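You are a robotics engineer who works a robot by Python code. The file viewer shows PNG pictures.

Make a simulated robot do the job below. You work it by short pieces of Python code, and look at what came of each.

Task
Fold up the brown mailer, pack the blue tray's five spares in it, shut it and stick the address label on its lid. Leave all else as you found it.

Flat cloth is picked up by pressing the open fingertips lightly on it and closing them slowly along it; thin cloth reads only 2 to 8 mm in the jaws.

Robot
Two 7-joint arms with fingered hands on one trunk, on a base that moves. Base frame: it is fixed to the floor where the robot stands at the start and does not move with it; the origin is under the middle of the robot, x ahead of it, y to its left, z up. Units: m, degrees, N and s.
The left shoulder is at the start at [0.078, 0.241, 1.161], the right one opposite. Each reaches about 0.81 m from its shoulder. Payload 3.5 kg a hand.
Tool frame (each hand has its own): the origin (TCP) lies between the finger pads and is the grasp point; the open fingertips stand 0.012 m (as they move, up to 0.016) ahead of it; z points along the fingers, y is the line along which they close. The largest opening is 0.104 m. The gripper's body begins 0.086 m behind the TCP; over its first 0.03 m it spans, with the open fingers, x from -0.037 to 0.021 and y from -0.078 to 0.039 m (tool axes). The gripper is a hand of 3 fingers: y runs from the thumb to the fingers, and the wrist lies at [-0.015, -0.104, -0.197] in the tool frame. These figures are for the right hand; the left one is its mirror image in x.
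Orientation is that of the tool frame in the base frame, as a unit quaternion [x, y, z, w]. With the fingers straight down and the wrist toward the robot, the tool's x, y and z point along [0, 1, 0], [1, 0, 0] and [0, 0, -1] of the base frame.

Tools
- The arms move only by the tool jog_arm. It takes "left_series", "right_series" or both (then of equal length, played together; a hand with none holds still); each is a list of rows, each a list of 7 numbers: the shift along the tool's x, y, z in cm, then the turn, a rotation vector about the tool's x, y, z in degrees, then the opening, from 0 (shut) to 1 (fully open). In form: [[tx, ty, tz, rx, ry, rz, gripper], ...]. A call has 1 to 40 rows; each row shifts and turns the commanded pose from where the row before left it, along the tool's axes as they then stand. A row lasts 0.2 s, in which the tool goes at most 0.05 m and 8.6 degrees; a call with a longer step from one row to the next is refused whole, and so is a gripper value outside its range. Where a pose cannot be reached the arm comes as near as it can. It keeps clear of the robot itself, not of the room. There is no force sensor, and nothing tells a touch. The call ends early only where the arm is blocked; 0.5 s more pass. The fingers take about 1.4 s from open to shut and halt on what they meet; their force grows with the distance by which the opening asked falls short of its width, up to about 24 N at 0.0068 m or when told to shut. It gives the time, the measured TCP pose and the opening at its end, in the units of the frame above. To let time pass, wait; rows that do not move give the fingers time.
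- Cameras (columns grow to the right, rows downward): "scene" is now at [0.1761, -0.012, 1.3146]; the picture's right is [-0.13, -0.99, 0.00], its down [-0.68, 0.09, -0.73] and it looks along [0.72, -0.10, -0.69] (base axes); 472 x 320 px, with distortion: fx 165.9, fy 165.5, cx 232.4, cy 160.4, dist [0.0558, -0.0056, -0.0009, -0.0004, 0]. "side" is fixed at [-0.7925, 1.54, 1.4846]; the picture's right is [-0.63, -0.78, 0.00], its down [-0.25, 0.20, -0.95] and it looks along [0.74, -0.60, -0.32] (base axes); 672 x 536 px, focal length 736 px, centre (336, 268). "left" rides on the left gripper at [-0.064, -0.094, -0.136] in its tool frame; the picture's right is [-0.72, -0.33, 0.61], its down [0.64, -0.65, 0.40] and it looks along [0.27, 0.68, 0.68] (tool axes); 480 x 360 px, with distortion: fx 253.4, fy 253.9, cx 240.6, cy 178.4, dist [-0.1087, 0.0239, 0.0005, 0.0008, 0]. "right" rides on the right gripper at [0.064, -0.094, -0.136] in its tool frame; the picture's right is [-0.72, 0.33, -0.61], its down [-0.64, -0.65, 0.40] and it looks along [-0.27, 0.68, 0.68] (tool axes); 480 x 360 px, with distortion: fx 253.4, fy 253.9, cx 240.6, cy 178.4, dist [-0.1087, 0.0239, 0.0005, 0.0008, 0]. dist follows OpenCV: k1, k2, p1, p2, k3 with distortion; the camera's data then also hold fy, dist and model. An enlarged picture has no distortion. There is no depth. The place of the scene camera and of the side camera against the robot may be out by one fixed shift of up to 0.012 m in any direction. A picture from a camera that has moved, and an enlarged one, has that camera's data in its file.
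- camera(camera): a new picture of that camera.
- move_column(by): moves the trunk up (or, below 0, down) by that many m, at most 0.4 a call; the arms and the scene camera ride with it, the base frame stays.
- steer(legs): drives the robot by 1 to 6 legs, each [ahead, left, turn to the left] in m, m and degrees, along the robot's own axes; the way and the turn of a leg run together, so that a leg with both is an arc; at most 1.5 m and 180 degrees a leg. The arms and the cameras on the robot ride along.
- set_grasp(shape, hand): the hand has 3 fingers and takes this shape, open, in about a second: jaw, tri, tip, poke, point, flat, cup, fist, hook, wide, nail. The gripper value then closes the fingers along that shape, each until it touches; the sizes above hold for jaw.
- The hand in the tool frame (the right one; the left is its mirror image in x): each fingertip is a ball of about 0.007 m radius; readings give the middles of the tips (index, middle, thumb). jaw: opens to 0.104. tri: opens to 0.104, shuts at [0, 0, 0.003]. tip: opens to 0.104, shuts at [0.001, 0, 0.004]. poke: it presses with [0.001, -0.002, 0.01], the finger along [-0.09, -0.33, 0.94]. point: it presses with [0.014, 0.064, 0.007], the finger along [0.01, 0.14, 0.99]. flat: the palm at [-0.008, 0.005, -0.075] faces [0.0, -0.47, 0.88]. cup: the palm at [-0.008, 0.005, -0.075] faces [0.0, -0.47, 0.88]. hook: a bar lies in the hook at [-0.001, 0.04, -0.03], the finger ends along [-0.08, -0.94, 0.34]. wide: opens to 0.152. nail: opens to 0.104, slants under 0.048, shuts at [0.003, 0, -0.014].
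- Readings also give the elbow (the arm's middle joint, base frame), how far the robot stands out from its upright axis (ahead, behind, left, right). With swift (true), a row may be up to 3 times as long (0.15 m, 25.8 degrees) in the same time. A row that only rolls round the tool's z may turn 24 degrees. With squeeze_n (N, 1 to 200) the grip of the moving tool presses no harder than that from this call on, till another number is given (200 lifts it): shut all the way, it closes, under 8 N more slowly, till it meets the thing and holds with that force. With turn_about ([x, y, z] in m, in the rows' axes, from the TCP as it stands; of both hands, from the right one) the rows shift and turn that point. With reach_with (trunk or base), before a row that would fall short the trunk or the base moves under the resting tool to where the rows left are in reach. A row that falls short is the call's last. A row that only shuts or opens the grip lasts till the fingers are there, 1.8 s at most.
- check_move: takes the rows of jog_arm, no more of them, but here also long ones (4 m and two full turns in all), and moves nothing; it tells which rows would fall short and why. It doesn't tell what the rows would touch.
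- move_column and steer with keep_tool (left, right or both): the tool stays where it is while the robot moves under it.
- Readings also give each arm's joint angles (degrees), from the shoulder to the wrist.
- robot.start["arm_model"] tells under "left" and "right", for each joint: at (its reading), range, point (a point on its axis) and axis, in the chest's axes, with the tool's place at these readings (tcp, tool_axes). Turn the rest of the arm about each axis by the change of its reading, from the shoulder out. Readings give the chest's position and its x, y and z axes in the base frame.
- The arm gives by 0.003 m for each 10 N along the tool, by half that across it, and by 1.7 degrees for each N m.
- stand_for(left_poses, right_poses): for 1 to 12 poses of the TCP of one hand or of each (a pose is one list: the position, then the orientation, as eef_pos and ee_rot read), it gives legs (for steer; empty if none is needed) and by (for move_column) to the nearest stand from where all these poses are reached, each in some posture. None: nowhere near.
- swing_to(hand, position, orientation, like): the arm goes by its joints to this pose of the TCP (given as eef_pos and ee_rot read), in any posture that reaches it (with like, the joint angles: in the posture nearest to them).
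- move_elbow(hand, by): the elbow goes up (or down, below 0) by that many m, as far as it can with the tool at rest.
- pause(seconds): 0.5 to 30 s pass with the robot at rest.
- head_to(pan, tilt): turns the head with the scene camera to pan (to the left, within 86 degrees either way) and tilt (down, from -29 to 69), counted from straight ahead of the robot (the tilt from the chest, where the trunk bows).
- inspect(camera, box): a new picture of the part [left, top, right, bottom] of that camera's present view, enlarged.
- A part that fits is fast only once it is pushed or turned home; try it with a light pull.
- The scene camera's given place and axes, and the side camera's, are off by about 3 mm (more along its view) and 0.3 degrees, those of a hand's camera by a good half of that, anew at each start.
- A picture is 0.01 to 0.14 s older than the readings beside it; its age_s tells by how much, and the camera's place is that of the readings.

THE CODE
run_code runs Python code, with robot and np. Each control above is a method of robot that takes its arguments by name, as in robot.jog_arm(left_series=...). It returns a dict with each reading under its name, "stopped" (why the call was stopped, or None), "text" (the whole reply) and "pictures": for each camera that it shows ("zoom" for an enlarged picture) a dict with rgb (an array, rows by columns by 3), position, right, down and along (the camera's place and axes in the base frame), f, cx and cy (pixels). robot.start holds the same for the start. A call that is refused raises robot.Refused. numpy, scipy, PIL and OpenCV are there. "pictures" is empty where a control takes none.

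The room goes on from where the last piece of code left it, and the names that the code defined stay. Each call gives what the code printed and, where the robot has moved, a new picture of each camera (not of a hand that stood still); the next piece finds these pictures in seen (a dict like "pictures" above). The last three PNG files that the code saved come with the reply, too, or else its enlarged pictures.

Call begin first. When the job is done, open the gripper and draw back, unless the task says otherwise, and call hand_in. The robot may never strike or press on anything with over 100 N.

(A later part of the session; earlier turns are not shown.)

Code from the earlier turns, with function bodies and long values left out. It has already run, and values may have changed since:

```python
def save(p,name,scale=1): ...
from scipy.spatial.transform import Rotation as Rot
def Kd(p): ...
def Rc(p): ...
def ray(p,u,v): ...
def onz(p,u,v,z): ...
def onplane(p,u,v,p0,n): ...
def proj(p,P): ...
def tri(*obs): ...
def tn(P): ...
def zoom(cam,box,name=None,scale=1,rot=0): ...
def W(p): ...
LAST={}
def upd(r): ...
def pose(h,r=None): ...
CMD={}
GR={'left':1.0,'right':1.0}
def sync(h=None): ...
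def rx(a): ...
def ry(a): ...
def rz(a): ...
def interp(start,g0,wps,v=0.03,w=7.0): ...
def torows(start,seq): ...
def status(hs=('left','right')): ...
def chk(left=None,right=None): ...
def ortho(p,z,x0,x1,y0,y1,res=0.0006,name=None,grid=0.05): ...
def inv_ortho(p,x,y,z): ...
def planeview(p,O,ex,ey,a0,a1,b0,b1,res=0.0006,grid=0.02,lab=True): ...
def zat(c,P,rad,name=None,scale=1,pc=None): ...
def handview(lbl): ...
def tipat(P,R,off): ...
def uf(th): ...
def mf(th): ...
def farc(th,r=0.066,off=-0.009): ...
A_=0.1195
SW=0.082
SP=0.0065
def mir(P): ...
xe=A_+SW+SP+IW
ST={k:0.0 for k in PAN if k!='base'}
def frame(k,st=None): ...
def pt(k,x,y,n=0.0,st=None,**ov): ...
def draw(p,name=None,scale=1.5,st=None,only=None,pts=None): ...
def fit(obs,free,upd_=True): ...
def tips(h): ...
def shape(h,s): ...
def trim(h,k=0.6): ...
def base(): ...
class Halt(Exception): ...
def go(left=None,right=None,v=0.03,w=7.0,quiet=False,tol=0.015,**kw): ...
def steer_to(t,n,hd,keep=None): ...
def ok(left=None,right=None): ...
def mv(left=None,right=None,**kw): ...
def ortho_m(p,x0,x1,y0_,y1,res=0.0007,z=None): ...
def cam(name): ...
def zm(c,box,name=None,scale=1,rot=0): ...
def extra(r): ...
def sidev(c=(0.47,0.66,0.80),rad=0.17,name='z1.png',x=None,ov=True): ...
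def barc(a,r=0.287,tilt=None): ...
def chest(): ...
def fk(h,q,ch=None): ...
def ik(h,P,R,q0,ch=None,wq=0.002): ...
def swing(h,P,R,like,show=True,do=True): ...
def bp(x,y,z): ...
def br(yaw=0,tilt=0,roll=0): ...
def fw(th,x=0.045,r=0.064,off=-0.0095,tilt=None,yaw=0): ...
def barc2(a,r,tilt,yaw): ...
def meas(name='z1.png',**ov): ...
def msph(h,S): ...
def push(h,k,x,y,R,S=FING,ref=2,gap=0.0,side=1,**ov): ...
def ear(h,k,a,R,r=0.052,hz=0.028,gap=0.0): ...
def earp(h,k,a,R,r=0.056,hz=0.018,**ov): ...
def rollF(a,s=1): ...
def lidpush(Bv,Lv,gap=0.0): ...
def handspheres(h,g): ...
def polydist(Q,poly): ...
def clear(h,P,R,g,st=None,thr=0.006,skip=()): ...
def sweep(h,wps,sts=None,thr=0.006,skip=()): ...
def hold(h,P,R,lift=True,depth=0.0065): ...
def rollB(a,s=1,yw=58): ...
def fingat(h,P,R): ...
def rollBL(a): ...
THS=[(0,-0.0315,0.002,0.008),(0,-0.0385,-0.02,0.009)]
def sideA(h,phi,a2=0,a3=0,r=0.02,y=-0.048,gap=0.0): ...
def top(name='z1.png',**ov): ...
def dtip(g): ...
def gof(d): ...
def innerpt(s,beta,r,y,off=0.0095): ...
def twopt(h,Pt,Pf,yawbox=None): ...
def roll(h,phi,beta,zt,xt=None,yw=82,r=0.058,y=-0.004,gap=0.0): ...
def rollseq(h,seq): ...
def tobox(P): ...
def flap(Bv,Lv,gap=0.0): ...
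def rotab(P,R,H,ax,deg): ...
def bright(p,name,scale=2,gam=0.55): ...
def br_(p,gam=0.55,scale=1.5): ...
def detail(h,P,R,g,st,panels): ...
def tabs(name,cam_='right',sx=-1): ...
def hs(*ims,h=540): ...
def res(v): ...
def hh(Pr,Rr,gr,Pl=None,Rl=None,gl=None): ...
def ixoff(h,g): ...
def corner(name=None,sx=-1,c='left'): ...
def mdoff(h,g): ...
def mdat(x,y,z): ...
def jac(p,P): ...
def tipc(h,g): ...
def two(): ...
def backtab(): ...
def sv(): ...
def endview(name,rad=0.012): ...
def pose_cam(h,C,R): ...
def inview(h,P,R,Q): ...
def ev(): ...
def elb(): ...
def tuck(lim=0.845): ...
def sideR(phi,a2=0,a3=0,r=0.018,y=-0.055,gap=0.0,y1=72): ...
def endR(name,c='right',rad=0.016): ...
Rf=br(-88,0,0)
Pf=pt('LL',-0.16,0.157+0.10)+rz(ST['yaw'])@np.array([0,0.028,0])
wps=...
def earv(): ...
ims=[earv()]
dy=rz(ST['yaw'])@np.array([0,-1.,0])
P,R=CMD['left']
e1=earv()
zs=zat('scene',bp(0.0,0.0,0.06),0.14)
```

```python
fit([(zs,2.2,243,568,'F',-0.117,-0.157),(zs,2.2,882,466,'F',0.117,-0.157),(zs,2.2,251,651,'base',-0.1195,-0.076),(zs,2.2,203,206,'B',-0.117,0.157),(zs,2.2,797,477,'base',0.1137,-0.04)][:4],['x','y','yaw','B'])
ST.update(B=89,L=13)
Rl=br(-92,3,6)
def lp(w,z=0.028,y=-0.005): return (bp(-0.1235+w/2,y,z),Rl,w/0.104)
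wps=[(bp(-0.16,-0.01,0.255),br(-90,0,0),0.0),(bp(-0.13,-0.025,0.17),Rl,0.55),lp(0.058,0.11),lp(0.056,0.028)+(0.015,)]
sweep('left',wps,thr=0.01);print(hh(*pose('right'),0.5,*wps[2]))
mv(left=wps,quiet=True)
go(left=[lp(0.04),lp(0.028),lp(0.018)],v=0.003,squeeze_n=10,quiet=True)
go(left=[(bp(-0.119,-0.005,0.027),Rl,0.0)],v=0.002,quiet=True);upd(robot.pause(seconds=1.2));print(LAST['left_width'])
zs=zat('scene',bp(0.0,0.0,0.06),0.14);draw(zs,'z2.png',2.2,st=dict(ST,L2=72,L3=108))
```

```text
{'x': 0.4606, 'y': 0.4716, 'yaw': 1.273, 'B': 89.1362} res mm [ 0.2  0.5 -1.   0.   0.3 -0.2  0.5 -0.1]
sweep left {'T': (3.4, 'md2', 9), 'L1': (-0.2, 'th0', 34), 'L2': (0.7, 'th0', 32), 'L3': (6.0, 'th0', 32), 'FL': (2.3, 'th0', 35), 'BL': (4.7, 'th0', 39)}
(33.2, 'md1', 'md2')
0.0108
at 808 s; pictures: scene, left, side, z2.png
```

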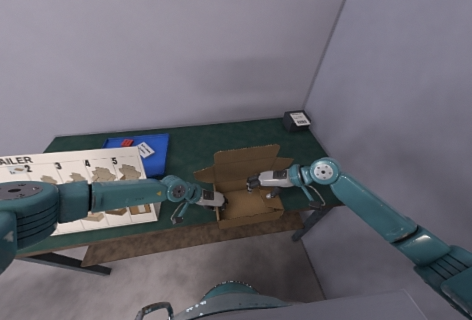

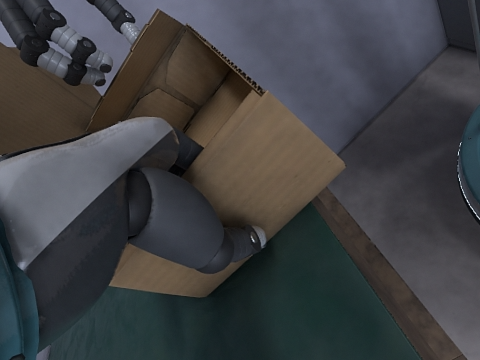

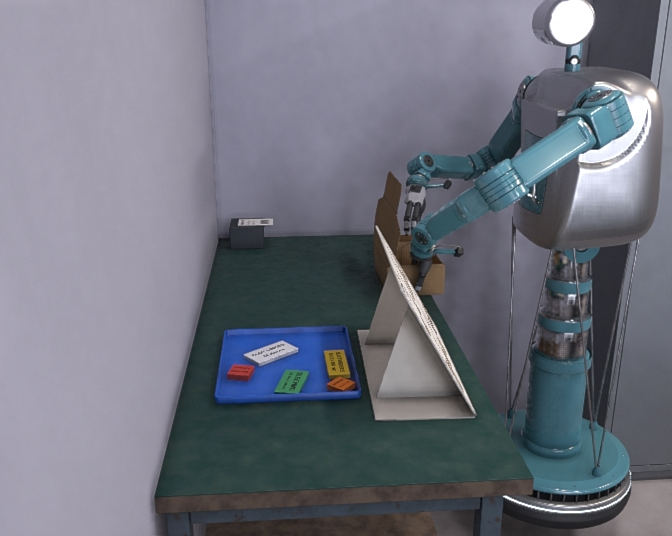

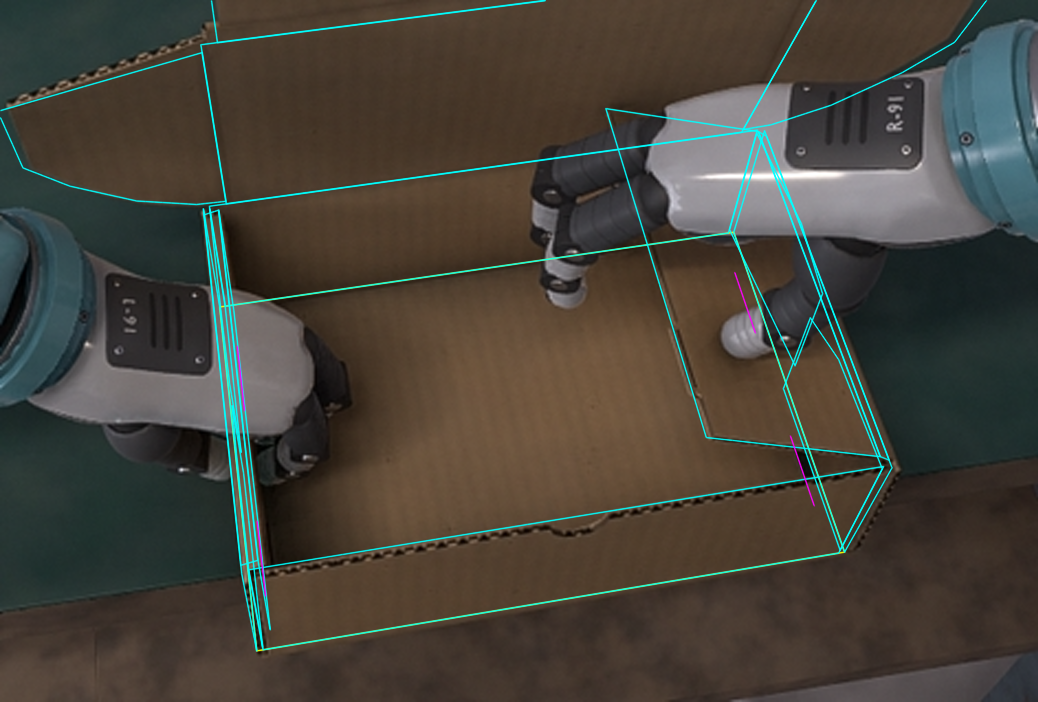

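```python
ST.update(x=ST['x']+0.003,L2=72,L3=108)
P,R=CMD['right'];Tn=P+R@np.array(THS[0][:3])
Rk,o=frame('R3');loc=(Tn-o)@Rk;print(np.round(loc,4))
def thumbR(a2,a3,r,y,tl,yw=70):
    return push('right','R3',xe-r,y,br(yw,tl),S=THS[:1],ref=1,R1=90,R2=a2,R3=a3)
r0=xe-loc[0]
path=[(54,20,15),(64,21,18),(74,22,21),(84,24,24)]
wps=[thumbR(a2,a3,r0-0.001*i,loc[1],tl,66) for i,(a2,a3,tl) in enumerate(path)]
sweep('right',wps,[dict(R2=a2,R3=a3) for a2,a3,tl in path],thr=0.008)
if ok(right=wps):
    for w_ in wps: go(right=[w_],v=0.005,w=3)
ST.update(R2=84,R3=24)
z=zat('right',bp(0.116,-0.074,0.086),0.02);save(br_(z,0.65,2),'z1.png');print(np.round(jac(z,bp(0.116,-0.074,0.086))*2,2))
zl=zat('left',bp(0.117,0,0.06),0.08);draw(dict(zl,rgb=br_(zl,0.65,1)),'z2.png',2,only=['R3','FR','BR'])
zs=zat('scene',bp(0.0,0.0,0.06),0.14);draw(zs,'z3.png',2.2)
```

```text
[ 0.2717 -0.0355 -0.0081]
{'R2': 54, 'R3': 20} {'R3': (0.0, 'th0')}
{'R2': 64, 'R3': 21} {'R3': (0.1, 'th0')}
{'R2': 74, 'R3': 22} {'R3': (0.1, 'th0')}
{'R2': 84, 'R3': 24} {'R3': (0.2, 'th0')}
right pos [0.492  0.4495 0.8852] err mm [-0.4  0.6  1.1] rot err [ 0.1 -0.1  0.1] w 0.0522 elbow [0.764 0.155 1.034] q [14.3, 38.2, -25.2, 107.6, 73.2, -56.9, -45.1]
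right pos [0.4886 0.4491 0.8759] err mm [1.2 0.7 2.8] rot err [ 0.2 -0.   0.1] w 0.0516 elbow [0.758 0.146 1.028] q [12.3, 37.2, -24.6, 105.2, 76.3, -53.9, -50.6]
right pos [0.4857 0.4479 0.8615] err mm [ 0.8 -0.2  0.5] rot err [-0.1  0.1  0.1] w 0.0524 elbow [0.752 0.143 1.022] q [10.5, 35.8, -23.8, 102.1, 80.6, -51.6, -57.0]
right pos [0.486  0.4484 0.8482] err mm [0.8 0.6 1. ] rot err [-0.   0.1  0.2] w 0.0519 elbow [0.748 0.137 1.015] q [8.9, 34.3, -22.6, 98.1, 85.8, -50.2, -65.2]
[[ 1.09 13.64 10.02]
 [22.73 -3.18 -4.92]]
at 812 s; pictures: scene, right, side, z1.png, z2.png, z3.png
```

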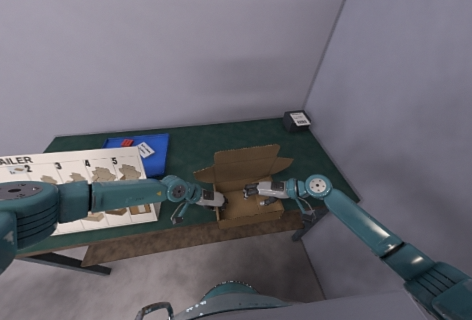

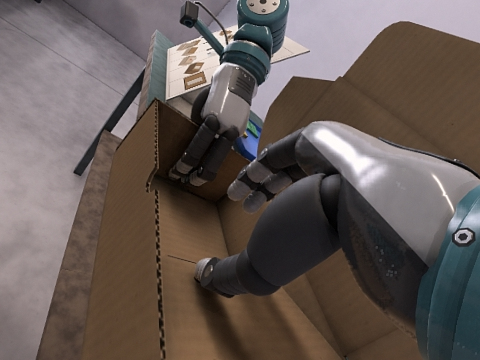

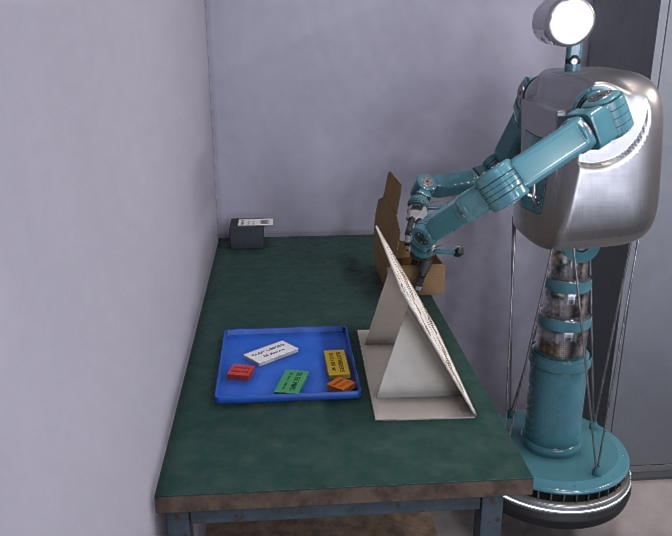

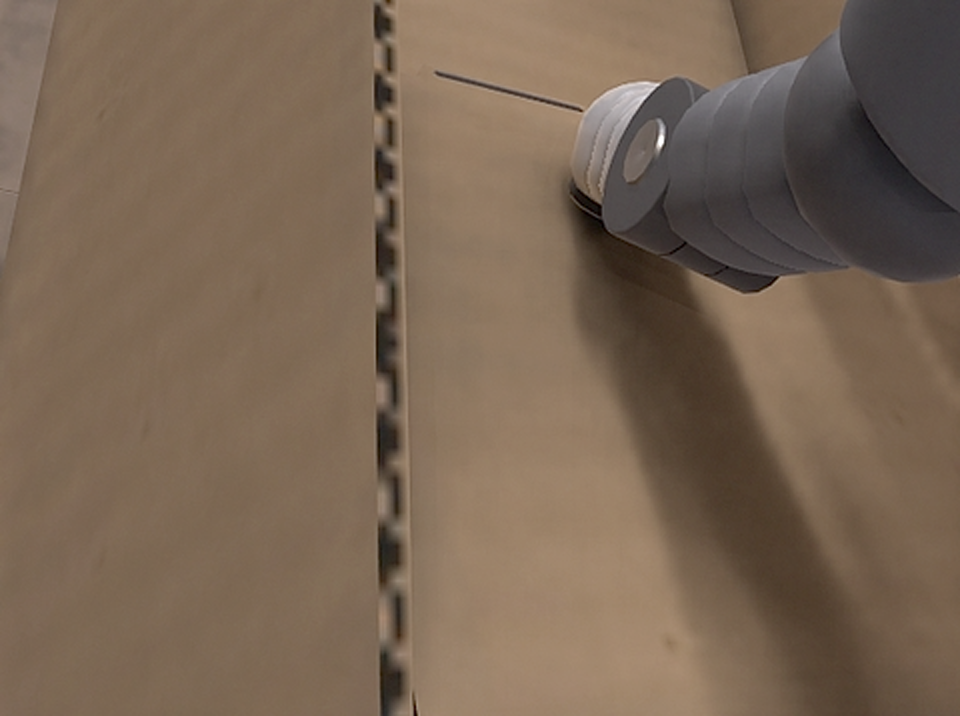

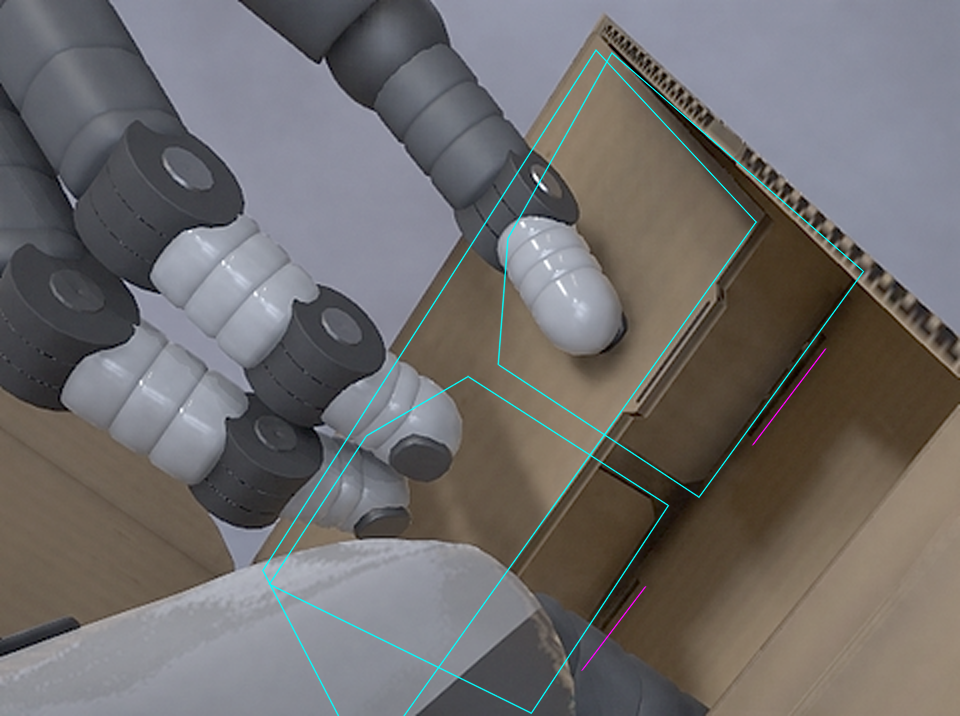

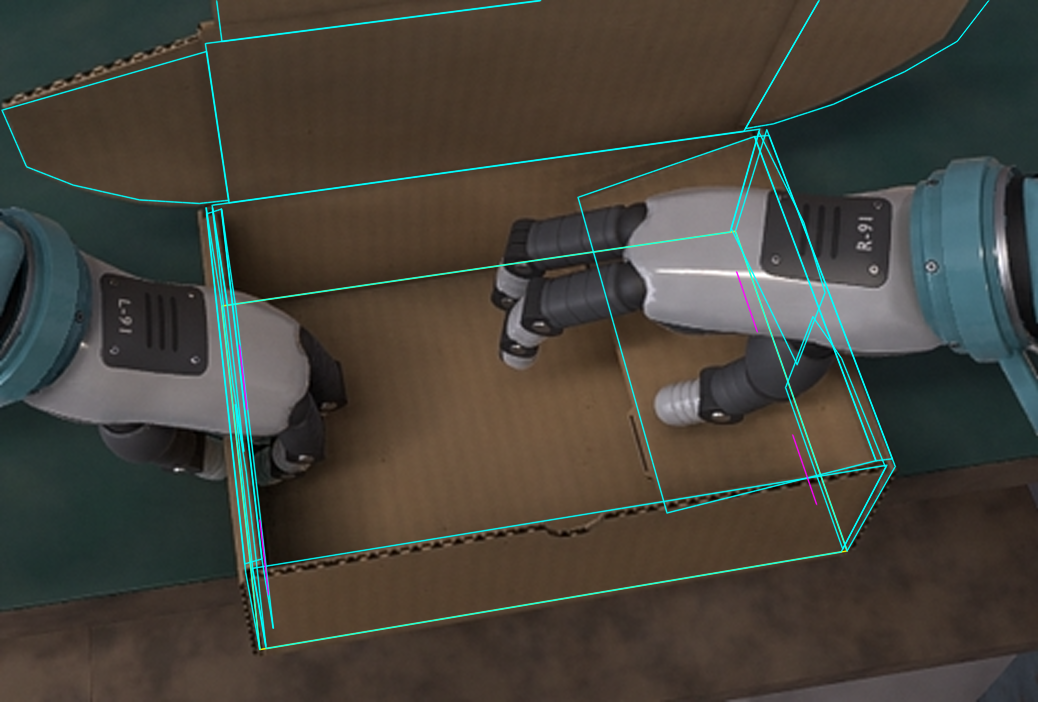

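```python
P0=bp(0.116,-0.074,0.085)
a=zat('scene',P0,0.02);b=zat('left',P0,0.02)
save(hs(br_(a,0.7,2),br_(b,0.7,2),h=638),'z1.png');print(np.round(jac(a,P0)*2,2),np.round(jac(b,P0)*638/b['rgb'].shape[0],2))
```

```text
[[ 8.73 -3.25  2.13]
 [-1.42 -8.6  -3.84]] [[ -1.96  -7.72 -11.41]
 [ -2.05  12.09 -10.19]]
at 812 s; pictures: z1.png
```

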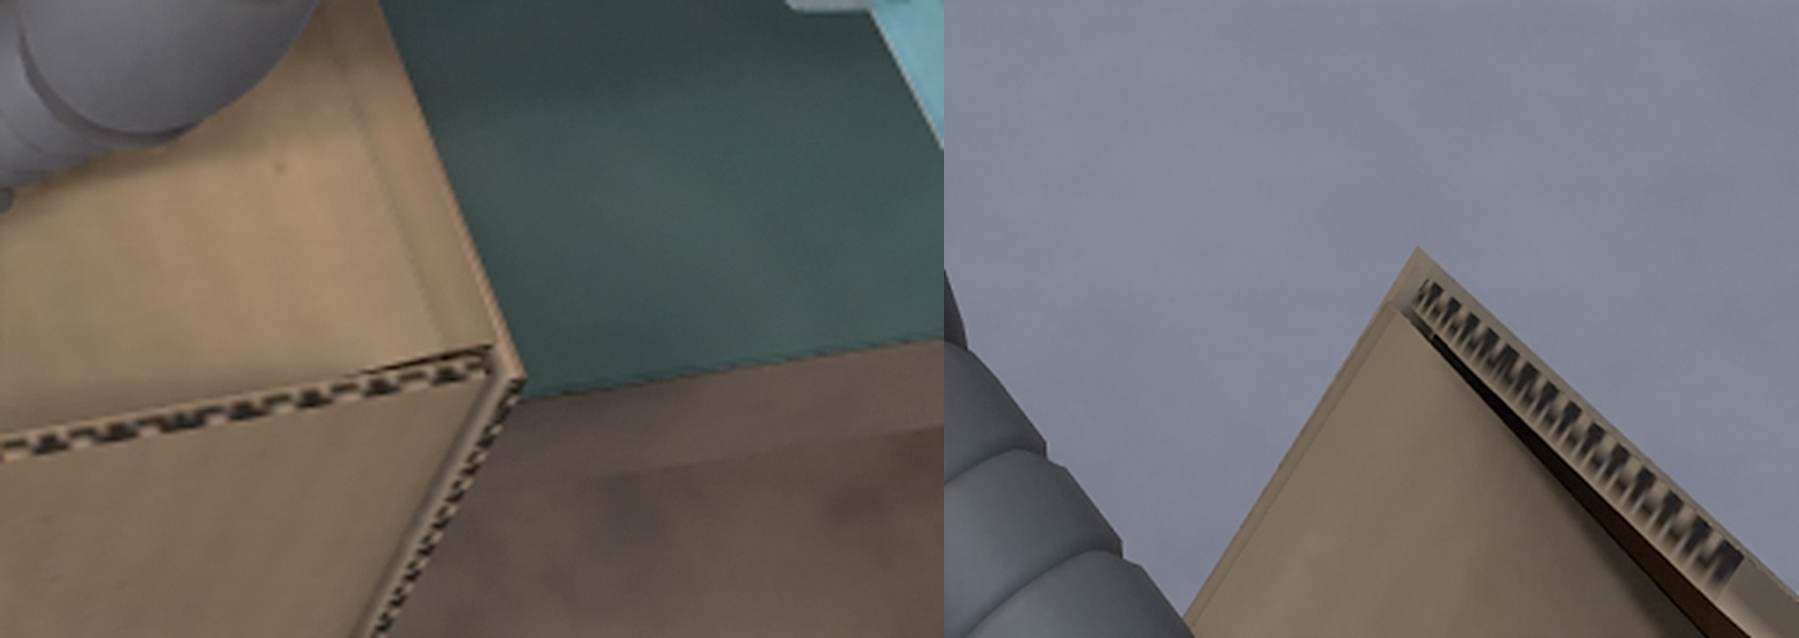

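```python
P,R=CMD['right']
wps=[(P+[0.004,0,0.02],R,None,0.006),(P+[0.02,0,0.06],R,None,0.01),(P+[0.05,-0.005,0.11],R,None,0.015)]
mv(right=wps,quiet=True)
P,R=CMD['left'];go(left=[(P+[0,0,0.001],R,0.0)],squeeze_n=14,quiet=True)
P,R=CMD['left'];mv(left=[(P+[0.0,0.036,0],R)],v=0.003)
ST.update(y=ST['y']+0.033,yaw=ST['yaw']-2,R1=65,R2=75,R3=15)
zs=zat('scene',bp(0.03,0.0,0.06),0.15);draw(zs,'z1.png',2.2)
```

```text
left pos [0.3403 0.4975 0.786 ] err mm [-1.5 -2.5 -1.5] rot err [-0.4 -0.1 -0.3] w 0.011 elbow [0.039 0.344 1.122] q [65.5, 18.2, -102.2, 67.3, -72.8, 28.7, 116.8]
at 818 s; pictures: scene, right, left, side, z1.png
```

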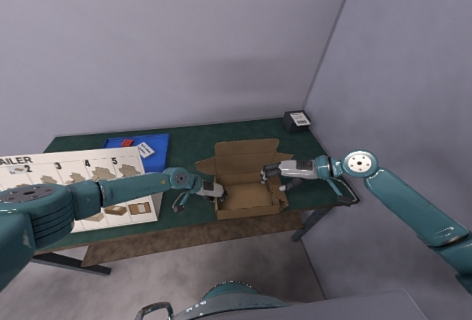

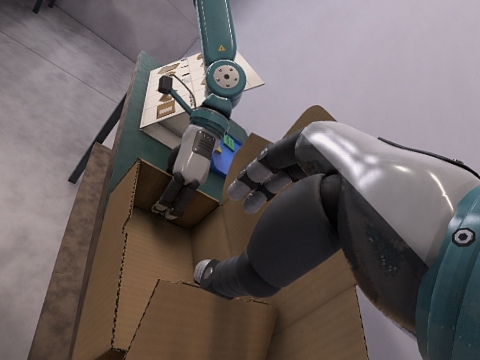

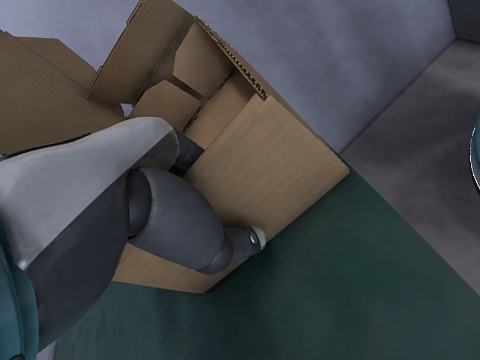

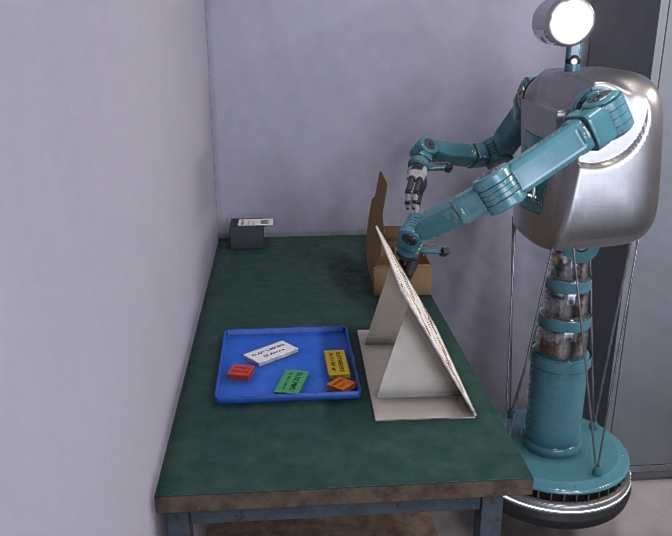

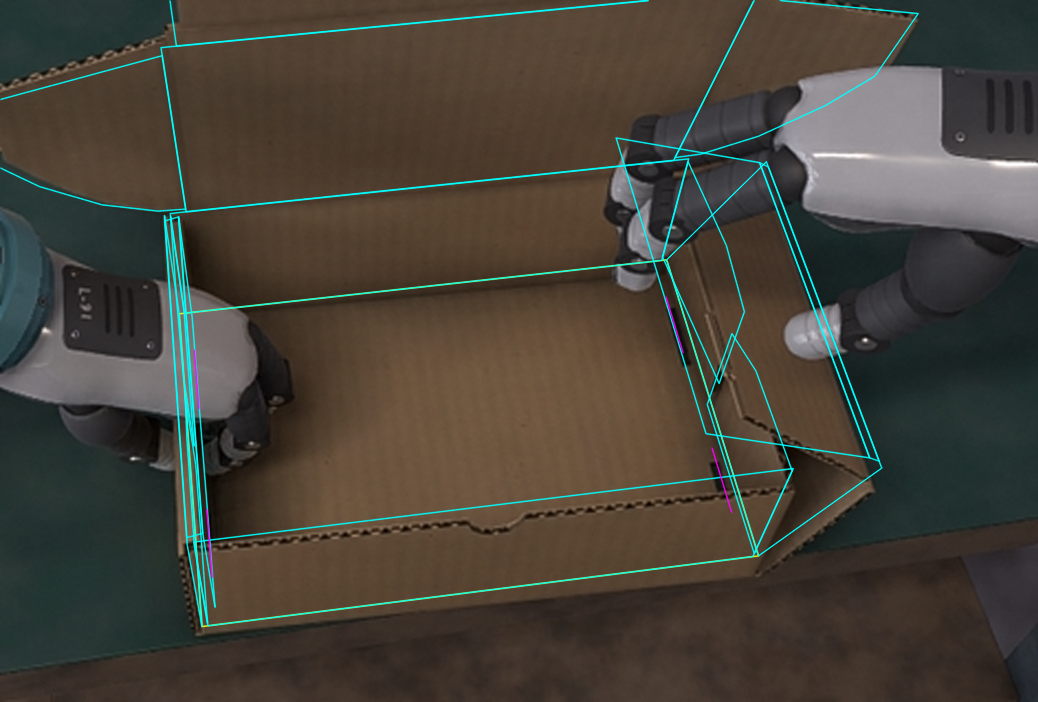

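```python
ST.update(R2=66,R3=8)
fit([(zs,2.2,188,549,'F',-0.117,-0.157),(zs,2.2,793,490,'F',0.117,-0.157),(zs,2.2,200,633,'base',-0.1195,-0.076),(zs,2.2,758,573,'base',0.1195,-0.076),(zs,2.2,168,213,'B',-0.117,0.157),(zs,2.2,714,463,'base',0.1137,-0.0245),(zs,2.2,873,489,'R1',0.2015,-0.076),(zs,2.2,745,419,'R3',0.287,-0.0705)],['x','y','yaw','R1','R3','B'])
ST['x']-=0.0005
def roll2(h,phi,a2,a3,zt,xt,yw,r=0.058,y=-0.012,gap=0.0,rl=0):
    s=1 if h=='right' else -1;k='R' if s>0 else 'L'
    Pf=pt(k+'3',s*(A_+SW+SP+r),y,-0.009-gap,**{k+'1':phi,k+'2':a2,k+'3':a3})
    Q=tobox(Pf);dx=abs(s*xt-Q[0]);Pt=bp(s*xt,Q[1]-dx/np.tan(np.radians(yw)),zt)
    P,R,g=twopt(h,Pt,Pf)
    if rl: R=Rot.from_rotvec(np.radians(rl)*R[:,1]).as_matrix()@R
    return (P,R,g)
f0,a20,a30=ST['R1'],ST['R2'],ST['R3']
seqR=[(f0,a20,a30,0.075,0.19,76,0.05,0.012),(f0,a20,a30,0.066,0.18,76,0.05,0.0),(80,70,10,0.064,0.158,78,0.052,0),(89,78,14,0.062,0.142,80,0.054,0),(90,88,20,0.058,0.133,82,0.055,0),(90,90,32,0.053,0.131,84,0.056,0),(90,90,44,0.047,0.131,85,0.057,0),(90,90,56,0.041,0.131,86,0.058,0),(90,90,68,0.034,0.131,87,0.06,0),(90,90,78,0.028,0.131,88,0.061,0)]
wR=[roll2('right',ph,a2,a3,zt,xt,yw,r,gap=gp,rl=-8) for ph,a2,a3,zt,xt,yw,r,gp in seqR]
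q=LAST['right_joint angles']
for w_,s in zip(wR,seqR):
    P,R,g=w_;q,e=ik('right',P,R,q)
    print(np.round(s[:3]),np.round(tobox(P),3),'g',round(g,2),'z',np.round(R[:,2],2),np.round(q),{k:(float(v[0]),v[1]) for k,v in clear('right',P,R,g,dict(ST,R1=s[0],R2=s[1],R3=s[2]),0.008).items()})
```

```text
{'x': 0.4627, 'y': 0.499, 'yaw': -1.8677, 'R1': 68.3137, 'R3': 2.0883, 'B': 86.666} res mm [-0.1  0.5  0.1 -1.  -1.5  0.5  0.1  0.3  1.5 -0.1 -0.2  0.4  0.2 -0.6 -0.1 -0.2]
[68. 66.  2.] [ 0.158 -0.022  0.106] g 0.73 z [-0.57  0.31 -0.76] [  10.   33.    0.   72.  113.  -76. -104.] {}
[68. 66.  2.] [ 0.149 -0.022  0.097] g 0.72 z [-0.59  0.31 -0.75] [  10.   31.   -0.   70.  113.  -76. -106.] {'R3': (-1.9, 'ix0')}
[80 70 10] [ 0.121 -0.022  0.091] g 0.75 z [-0.48  0.26 -0.84] [ 10.  32.  -5.  79. 103. -70. -97.] {'R3': (-1.6, 'ix0')}
[89 78 14] [ 0.102 -0.021  0.081] g 0.72 z [-0.32  0.21 -0.93] [ 12.  33. -12.  86.  90. -66. -86.] {'R3': (-1.3, 'ix0')}
[90 88 20] [ 0.096 -0.019  0.07 ] g 0.62 z [-0.2   0.18 -0.96] [ 16.  33. -17.  88.  81. -66. -80.] {'FR': (6.0, 'th0'), 'R1': (3.5, 'th0'), 'R3': (-1.3, 'ix0')}
[90 90 32] [ 0.096 -0.017  0.06 ] g 0.56 z [-0.1   0.15 -0.98] [ 18.  33. -21.  87.  75. -67. -77.] {'FR': (3.7, 'th0'), 'R1': (1.2, 'th0'), 'R3': (-1.4, 'ix0')}
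[90 90 44] [ 0.098 -0.016  0.052] g 0.51 z [-0.04  0.15 -0.99] [ 20.  33. -23.  87.  72. -68. -76.] {'FR': (3.4, 'th0'), 'R1': (0.9, 'th0'), 'R3': (-1.5, 'ix0')}
[90 90 56] [ 0.102 -0.015  0.044] g 0.44 z [ 0.02  0.14 -0.99] [ 21.  33. -25.  86.  69. -69. -75.] {'FR': (3.0, 'th0'), 'R1': (0.5, 'th0'), 'R3': (-1.7, 'ix0')}
[90 90 68] [ 0.106 -0.014  0.036] g 0.35 z [ 0.06  0.13 -0.99] [ 22.  32. -27.  85.  66. -69. -75.] {'FR': (3.2, 'th0'), 'R1': (0.7, 'th0'), 'R3': (-1.8, 'ix0')}
[90 90 78] [ 0.111 -0.014  0.03 ] g 0.26 z [ 0.05  0.14 -0.99] [ 22.  32. -27.  83.  67. -69. -78.] {'FR': (3.8, 'th0'), 'R1': (1.3, 'th0'), 'R3': (-1.6, 'ix0')}
at 818 s; pictures: none, as the robot has not moved
```

```python
z=zat('left',bp(0.117,0.0,0.045),0.06);save(draw(dict(z,rgb=br_(z,0.65,1)),None,2,only=['BR','FR'],st=dict(ST,B=90,BR=90,F=91,FR=90)),'z1.png')
a=zat('scene',bp(-0.116,0.075,0.083),0.025);draw(dict(a,rgb=br_(a,0.7,1)),'z2.png',2,only=['B','L1','L2'],st=dict(ST,B=90))
```

```text
at 818 s; pictures: z1.png, z2.png
```

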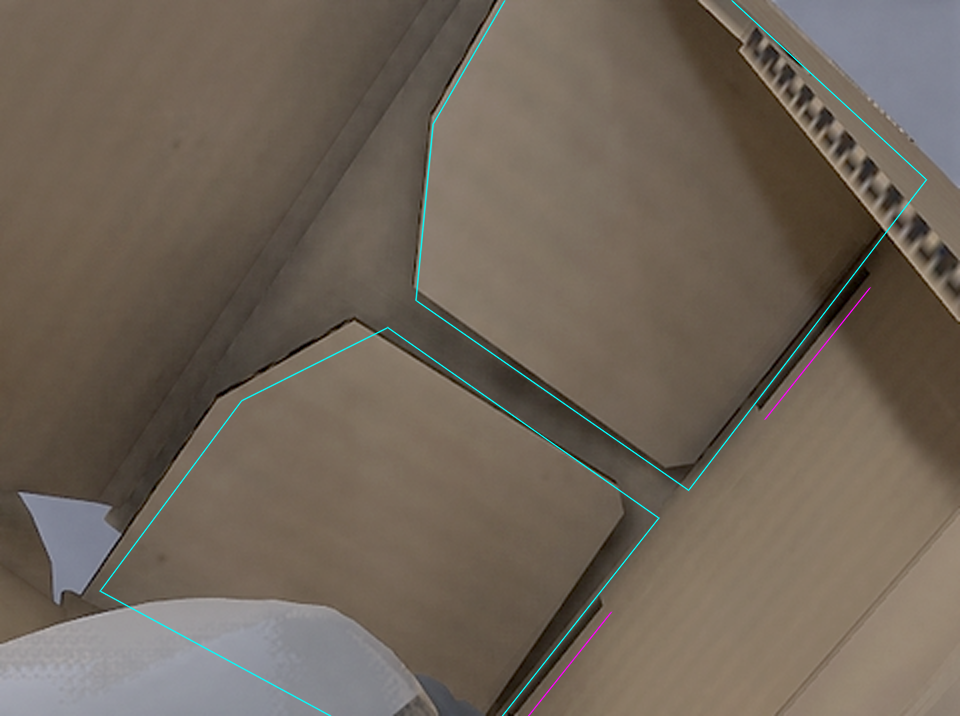

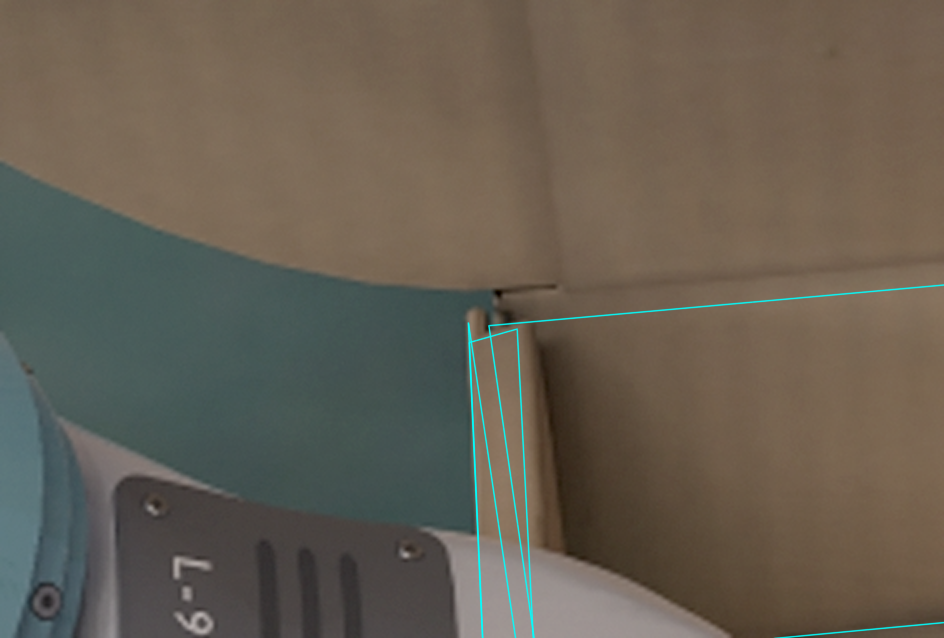

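```python
ST['B']=88.5
P,R=CMD['left'];go(left=[(P+[0,0,-0.002],R,0.0)],squeeze_n=10,quiet=True)
P0,R0,g0=wR[0]
pre=[(P0+[0.005,0,0.045],R0,g0),(P0,R0,g0,0.01)]
sweep('right',pre,thr=0.008)
if ok(right=pre+wR[1:]):
    go(right=pre,quiet=True)
    for w_,s in zip(wR[1:7],seqR[1:7]):
        go(right=[w_],v=0.004,w=2.5,quiet=True,squeeze_n=12)
        p,R=pose('right');e=(p-CMD['right'][0])*1000;print(np.round(s[:3]),'err',np.round(e,1),'w',LAST['right_width'],'want',round(w_[2]*0.104,4))
        ST.update(R1=s[0],R2=s[1],R3=s[2])
        if np.linalg.norm(e)>6: break
zl=zat('left',bp(0.117,0,0.05),0.08);draw(dict(zl,rgb=br_(zl,0.65,1)),'z2.png',2,only=['R3','base'])
zs=zat('scene',bp(0.0,0.0,0.06),0.14);draw(zs,'z1.png',2.2)
```

```text
sweep right {}
[68. 66.  2.] err [ 1.8 -0.2  1.6] w 0.0725 want 0.075
[80 70 10] err [-1.5 -0.2  0.4] w 0.0758 want 0.0778
[89 78 14] err [ 0.6 -0.5  1.2] w 0.0726 want 0.0753
[90 88 20] err [ 1.  -0.7  0.3] w 0.0636 want 0.0648
[90 90 32] err [ 0.5 -0.5  1.6] w 0.0576 want 0.0583
[90 90 44] err [-0.2 -0.5  2. ] w 0.0525 want 0.0528
at 829 s; pictures: scene, right, side, z2.png, z1.png
```

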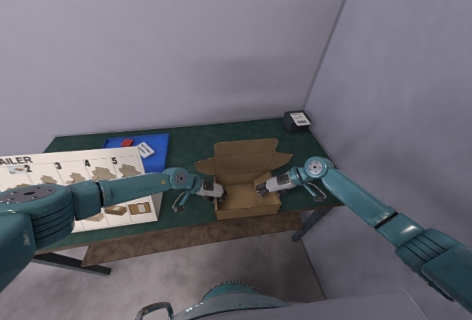

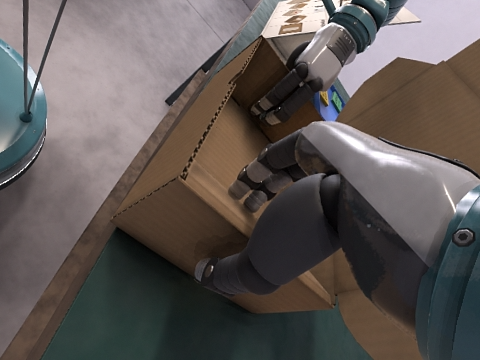

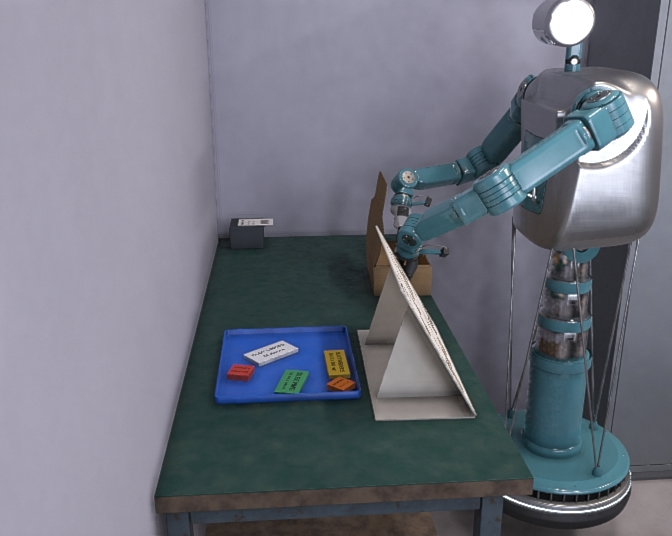

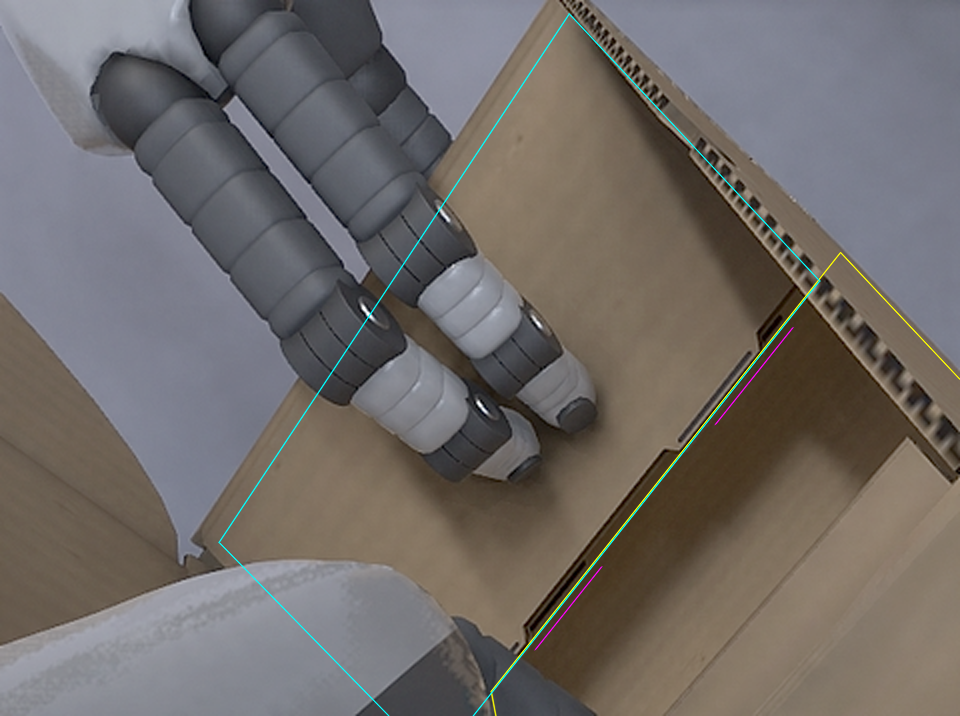

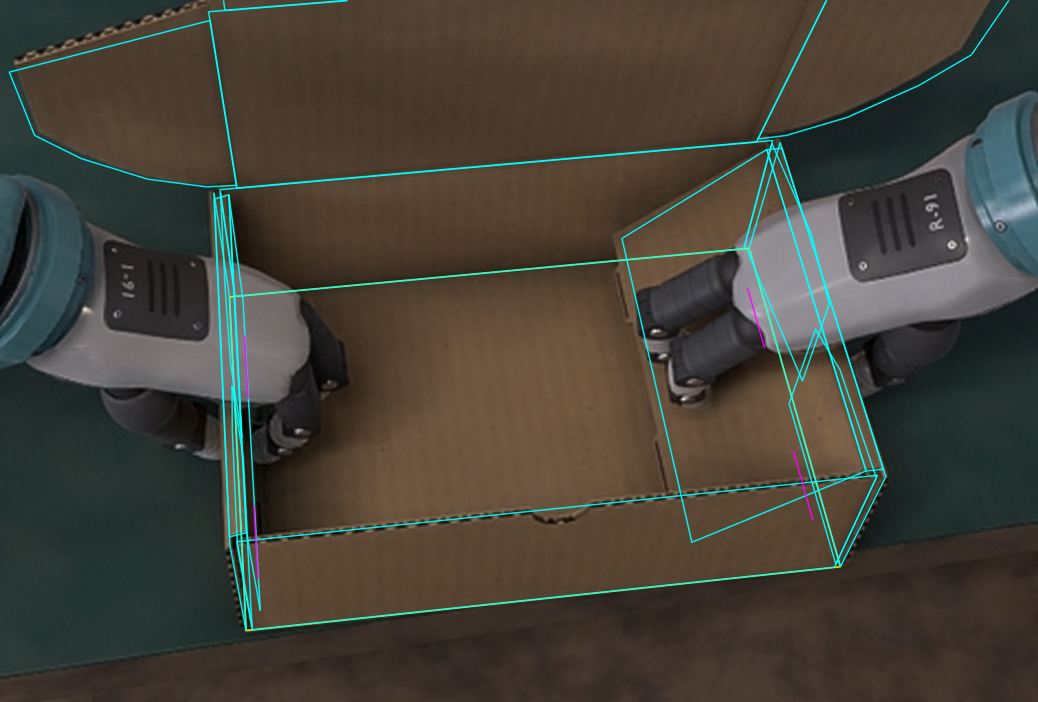

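```python
for w_,s in zip(wR[7:],seqR[7:]):
    go(right=[w_],v=0.003,w=2.5,quiet=True,squeeze_n=12)
    p,R=pose('right');e=(p-CMD['right'][0])*1000;print(np.round(s[:3]),'err',np.round(e,1),'w',LAST['right_width'],'want',round(w_[2]*0.104,4))
    ST.update(R1=s[0],R2=s[1],R3=s[2])
def tb(c='left',sx=1):
    a=zat(c,bp(sx*0.108,-0.04,0.005),0.03);b=zat(c,bp(sx*0.108,0.04,0.005),0.03);return hs(br_(a),br_(b),h=450)
ims=[tb()]
P,R=CMD['right']
go(right=[(bp(0.1175,-0.013,0.024),R,0.12)],v=0.002,quiet=True,squeeze_n=12);upd(robot.pause(seconds=0.8));print(LAST['right_width'])
ims.append(tb())
w=min(i.shape[1] for i in ims);save(np.vstack([i[:,:w] for i in ims]),'z1.png')
```

```text
[90 90 56] err [-0.4 -0.4  0.8] w 0.0461 want 0.0454
[90 90 68] err [ 1.1 -0.5  0.2] w 0.0367 want 0.0366
[90 90 78] err [-2.1  0.1  2.7] w 0.0312 want 0.0274
0.0306
at 835 s; pictures: scene, right, side, z1.png
```

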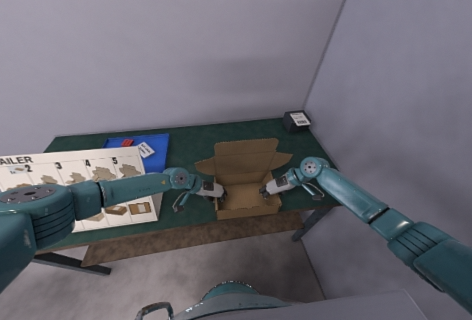

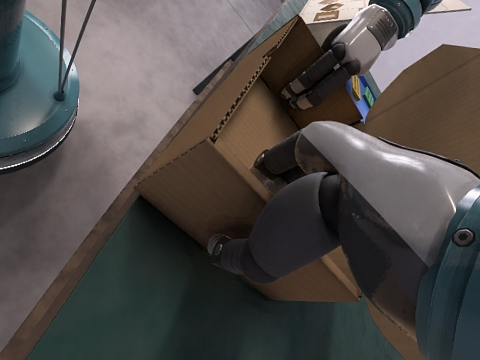

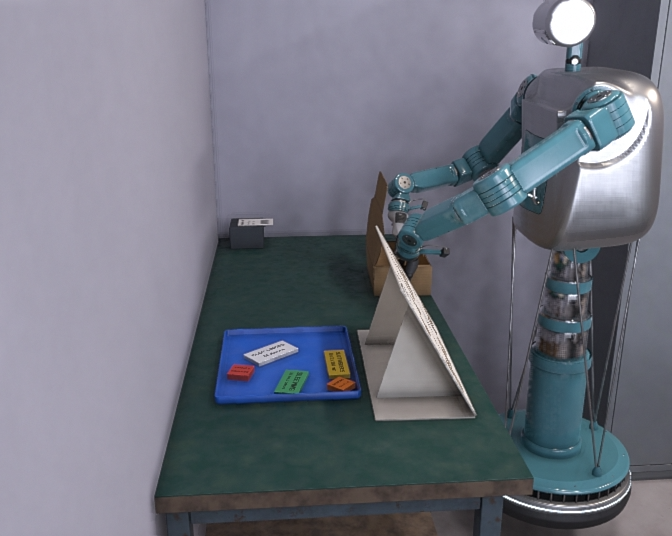

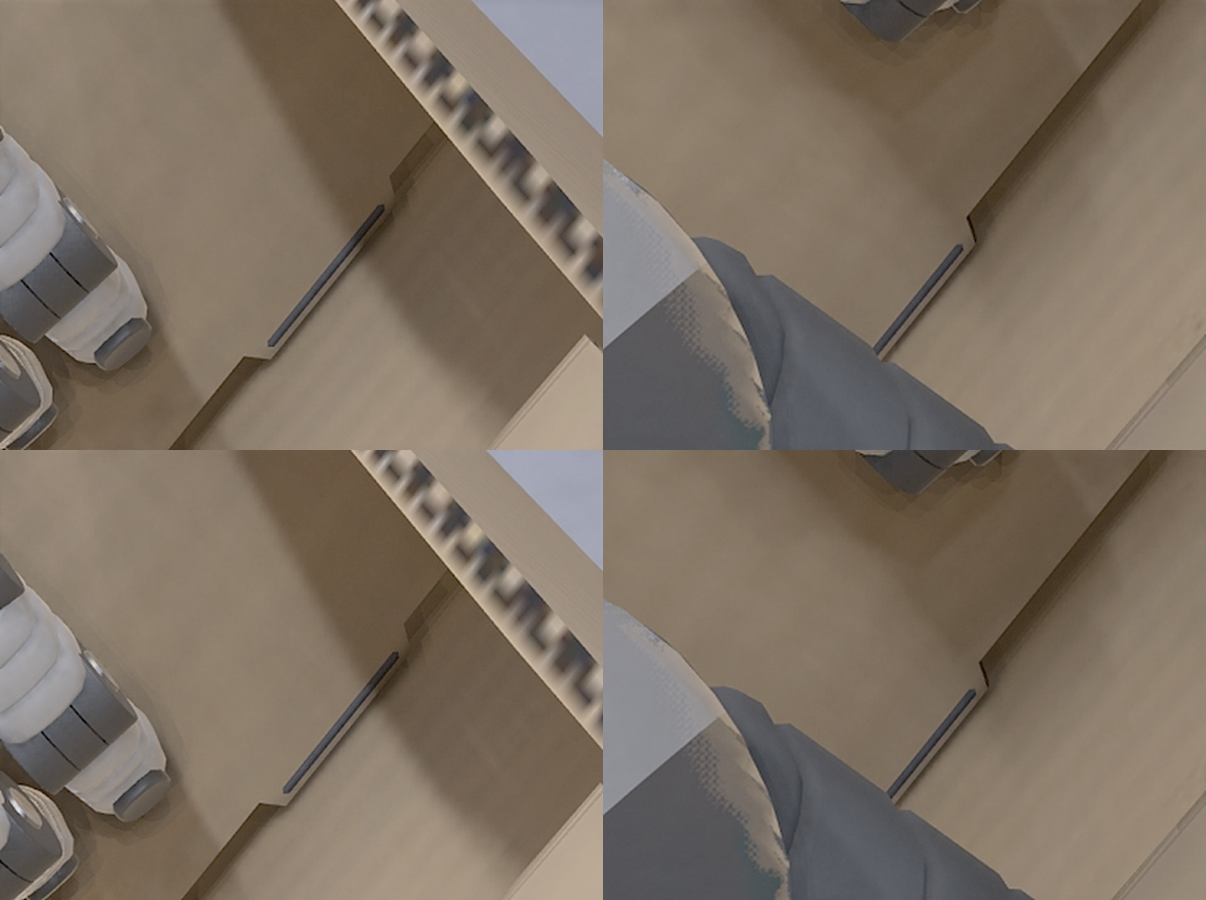

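```python
P,R=CMD['right']
go(right=[(bp(0.112,-0.013,0.022),R,0.0)],v=0.003,quiet=True,squeeze_n=200);upd(robot.pause(seconds=1.0));print(LAST['right_width']);status()
ims=[tb()]
save(ims[0],'z1.png')
z=zat('right',bp(0.116,-0.074,0.084),0.02);save(br_(z,0.65,2),'z2.png');print(np.round(jac(z,bp(0.116,-0.074,0.084))*2,2))
zs=zat('scene',bp(0.0,0.0,0.06),0.14);draw(zs,'z3.png',2.2)
```

```text
0.0271
left pos [0.3407 0.497  0.7854] err mm [-1.1 -2.9 -0.1] rot err [-0.2 -0.2 -0.2] w 0.0094 elbow [0.039 0.343 1.12 ] q [65.3, 18.1, -102.0, 66.9, -72.7, 28.7, 116.5]
right pos [0.5712 0.4826 0.7904] err mm [-2.5  0.2  8.9] rot err [0.2 0.7 0.1] w 0.0271 elbow [0.749 0.202 1.043] q [25.3, 35.3, -32.7, 81.8, 72.4, -65.0, -77.1]
[[-6.86 11.73 11.05]
 [10.17 12.64 -6.92]]
at 836 s; pictures: scene, right, side, z1.png, z2.png, z3.png
```

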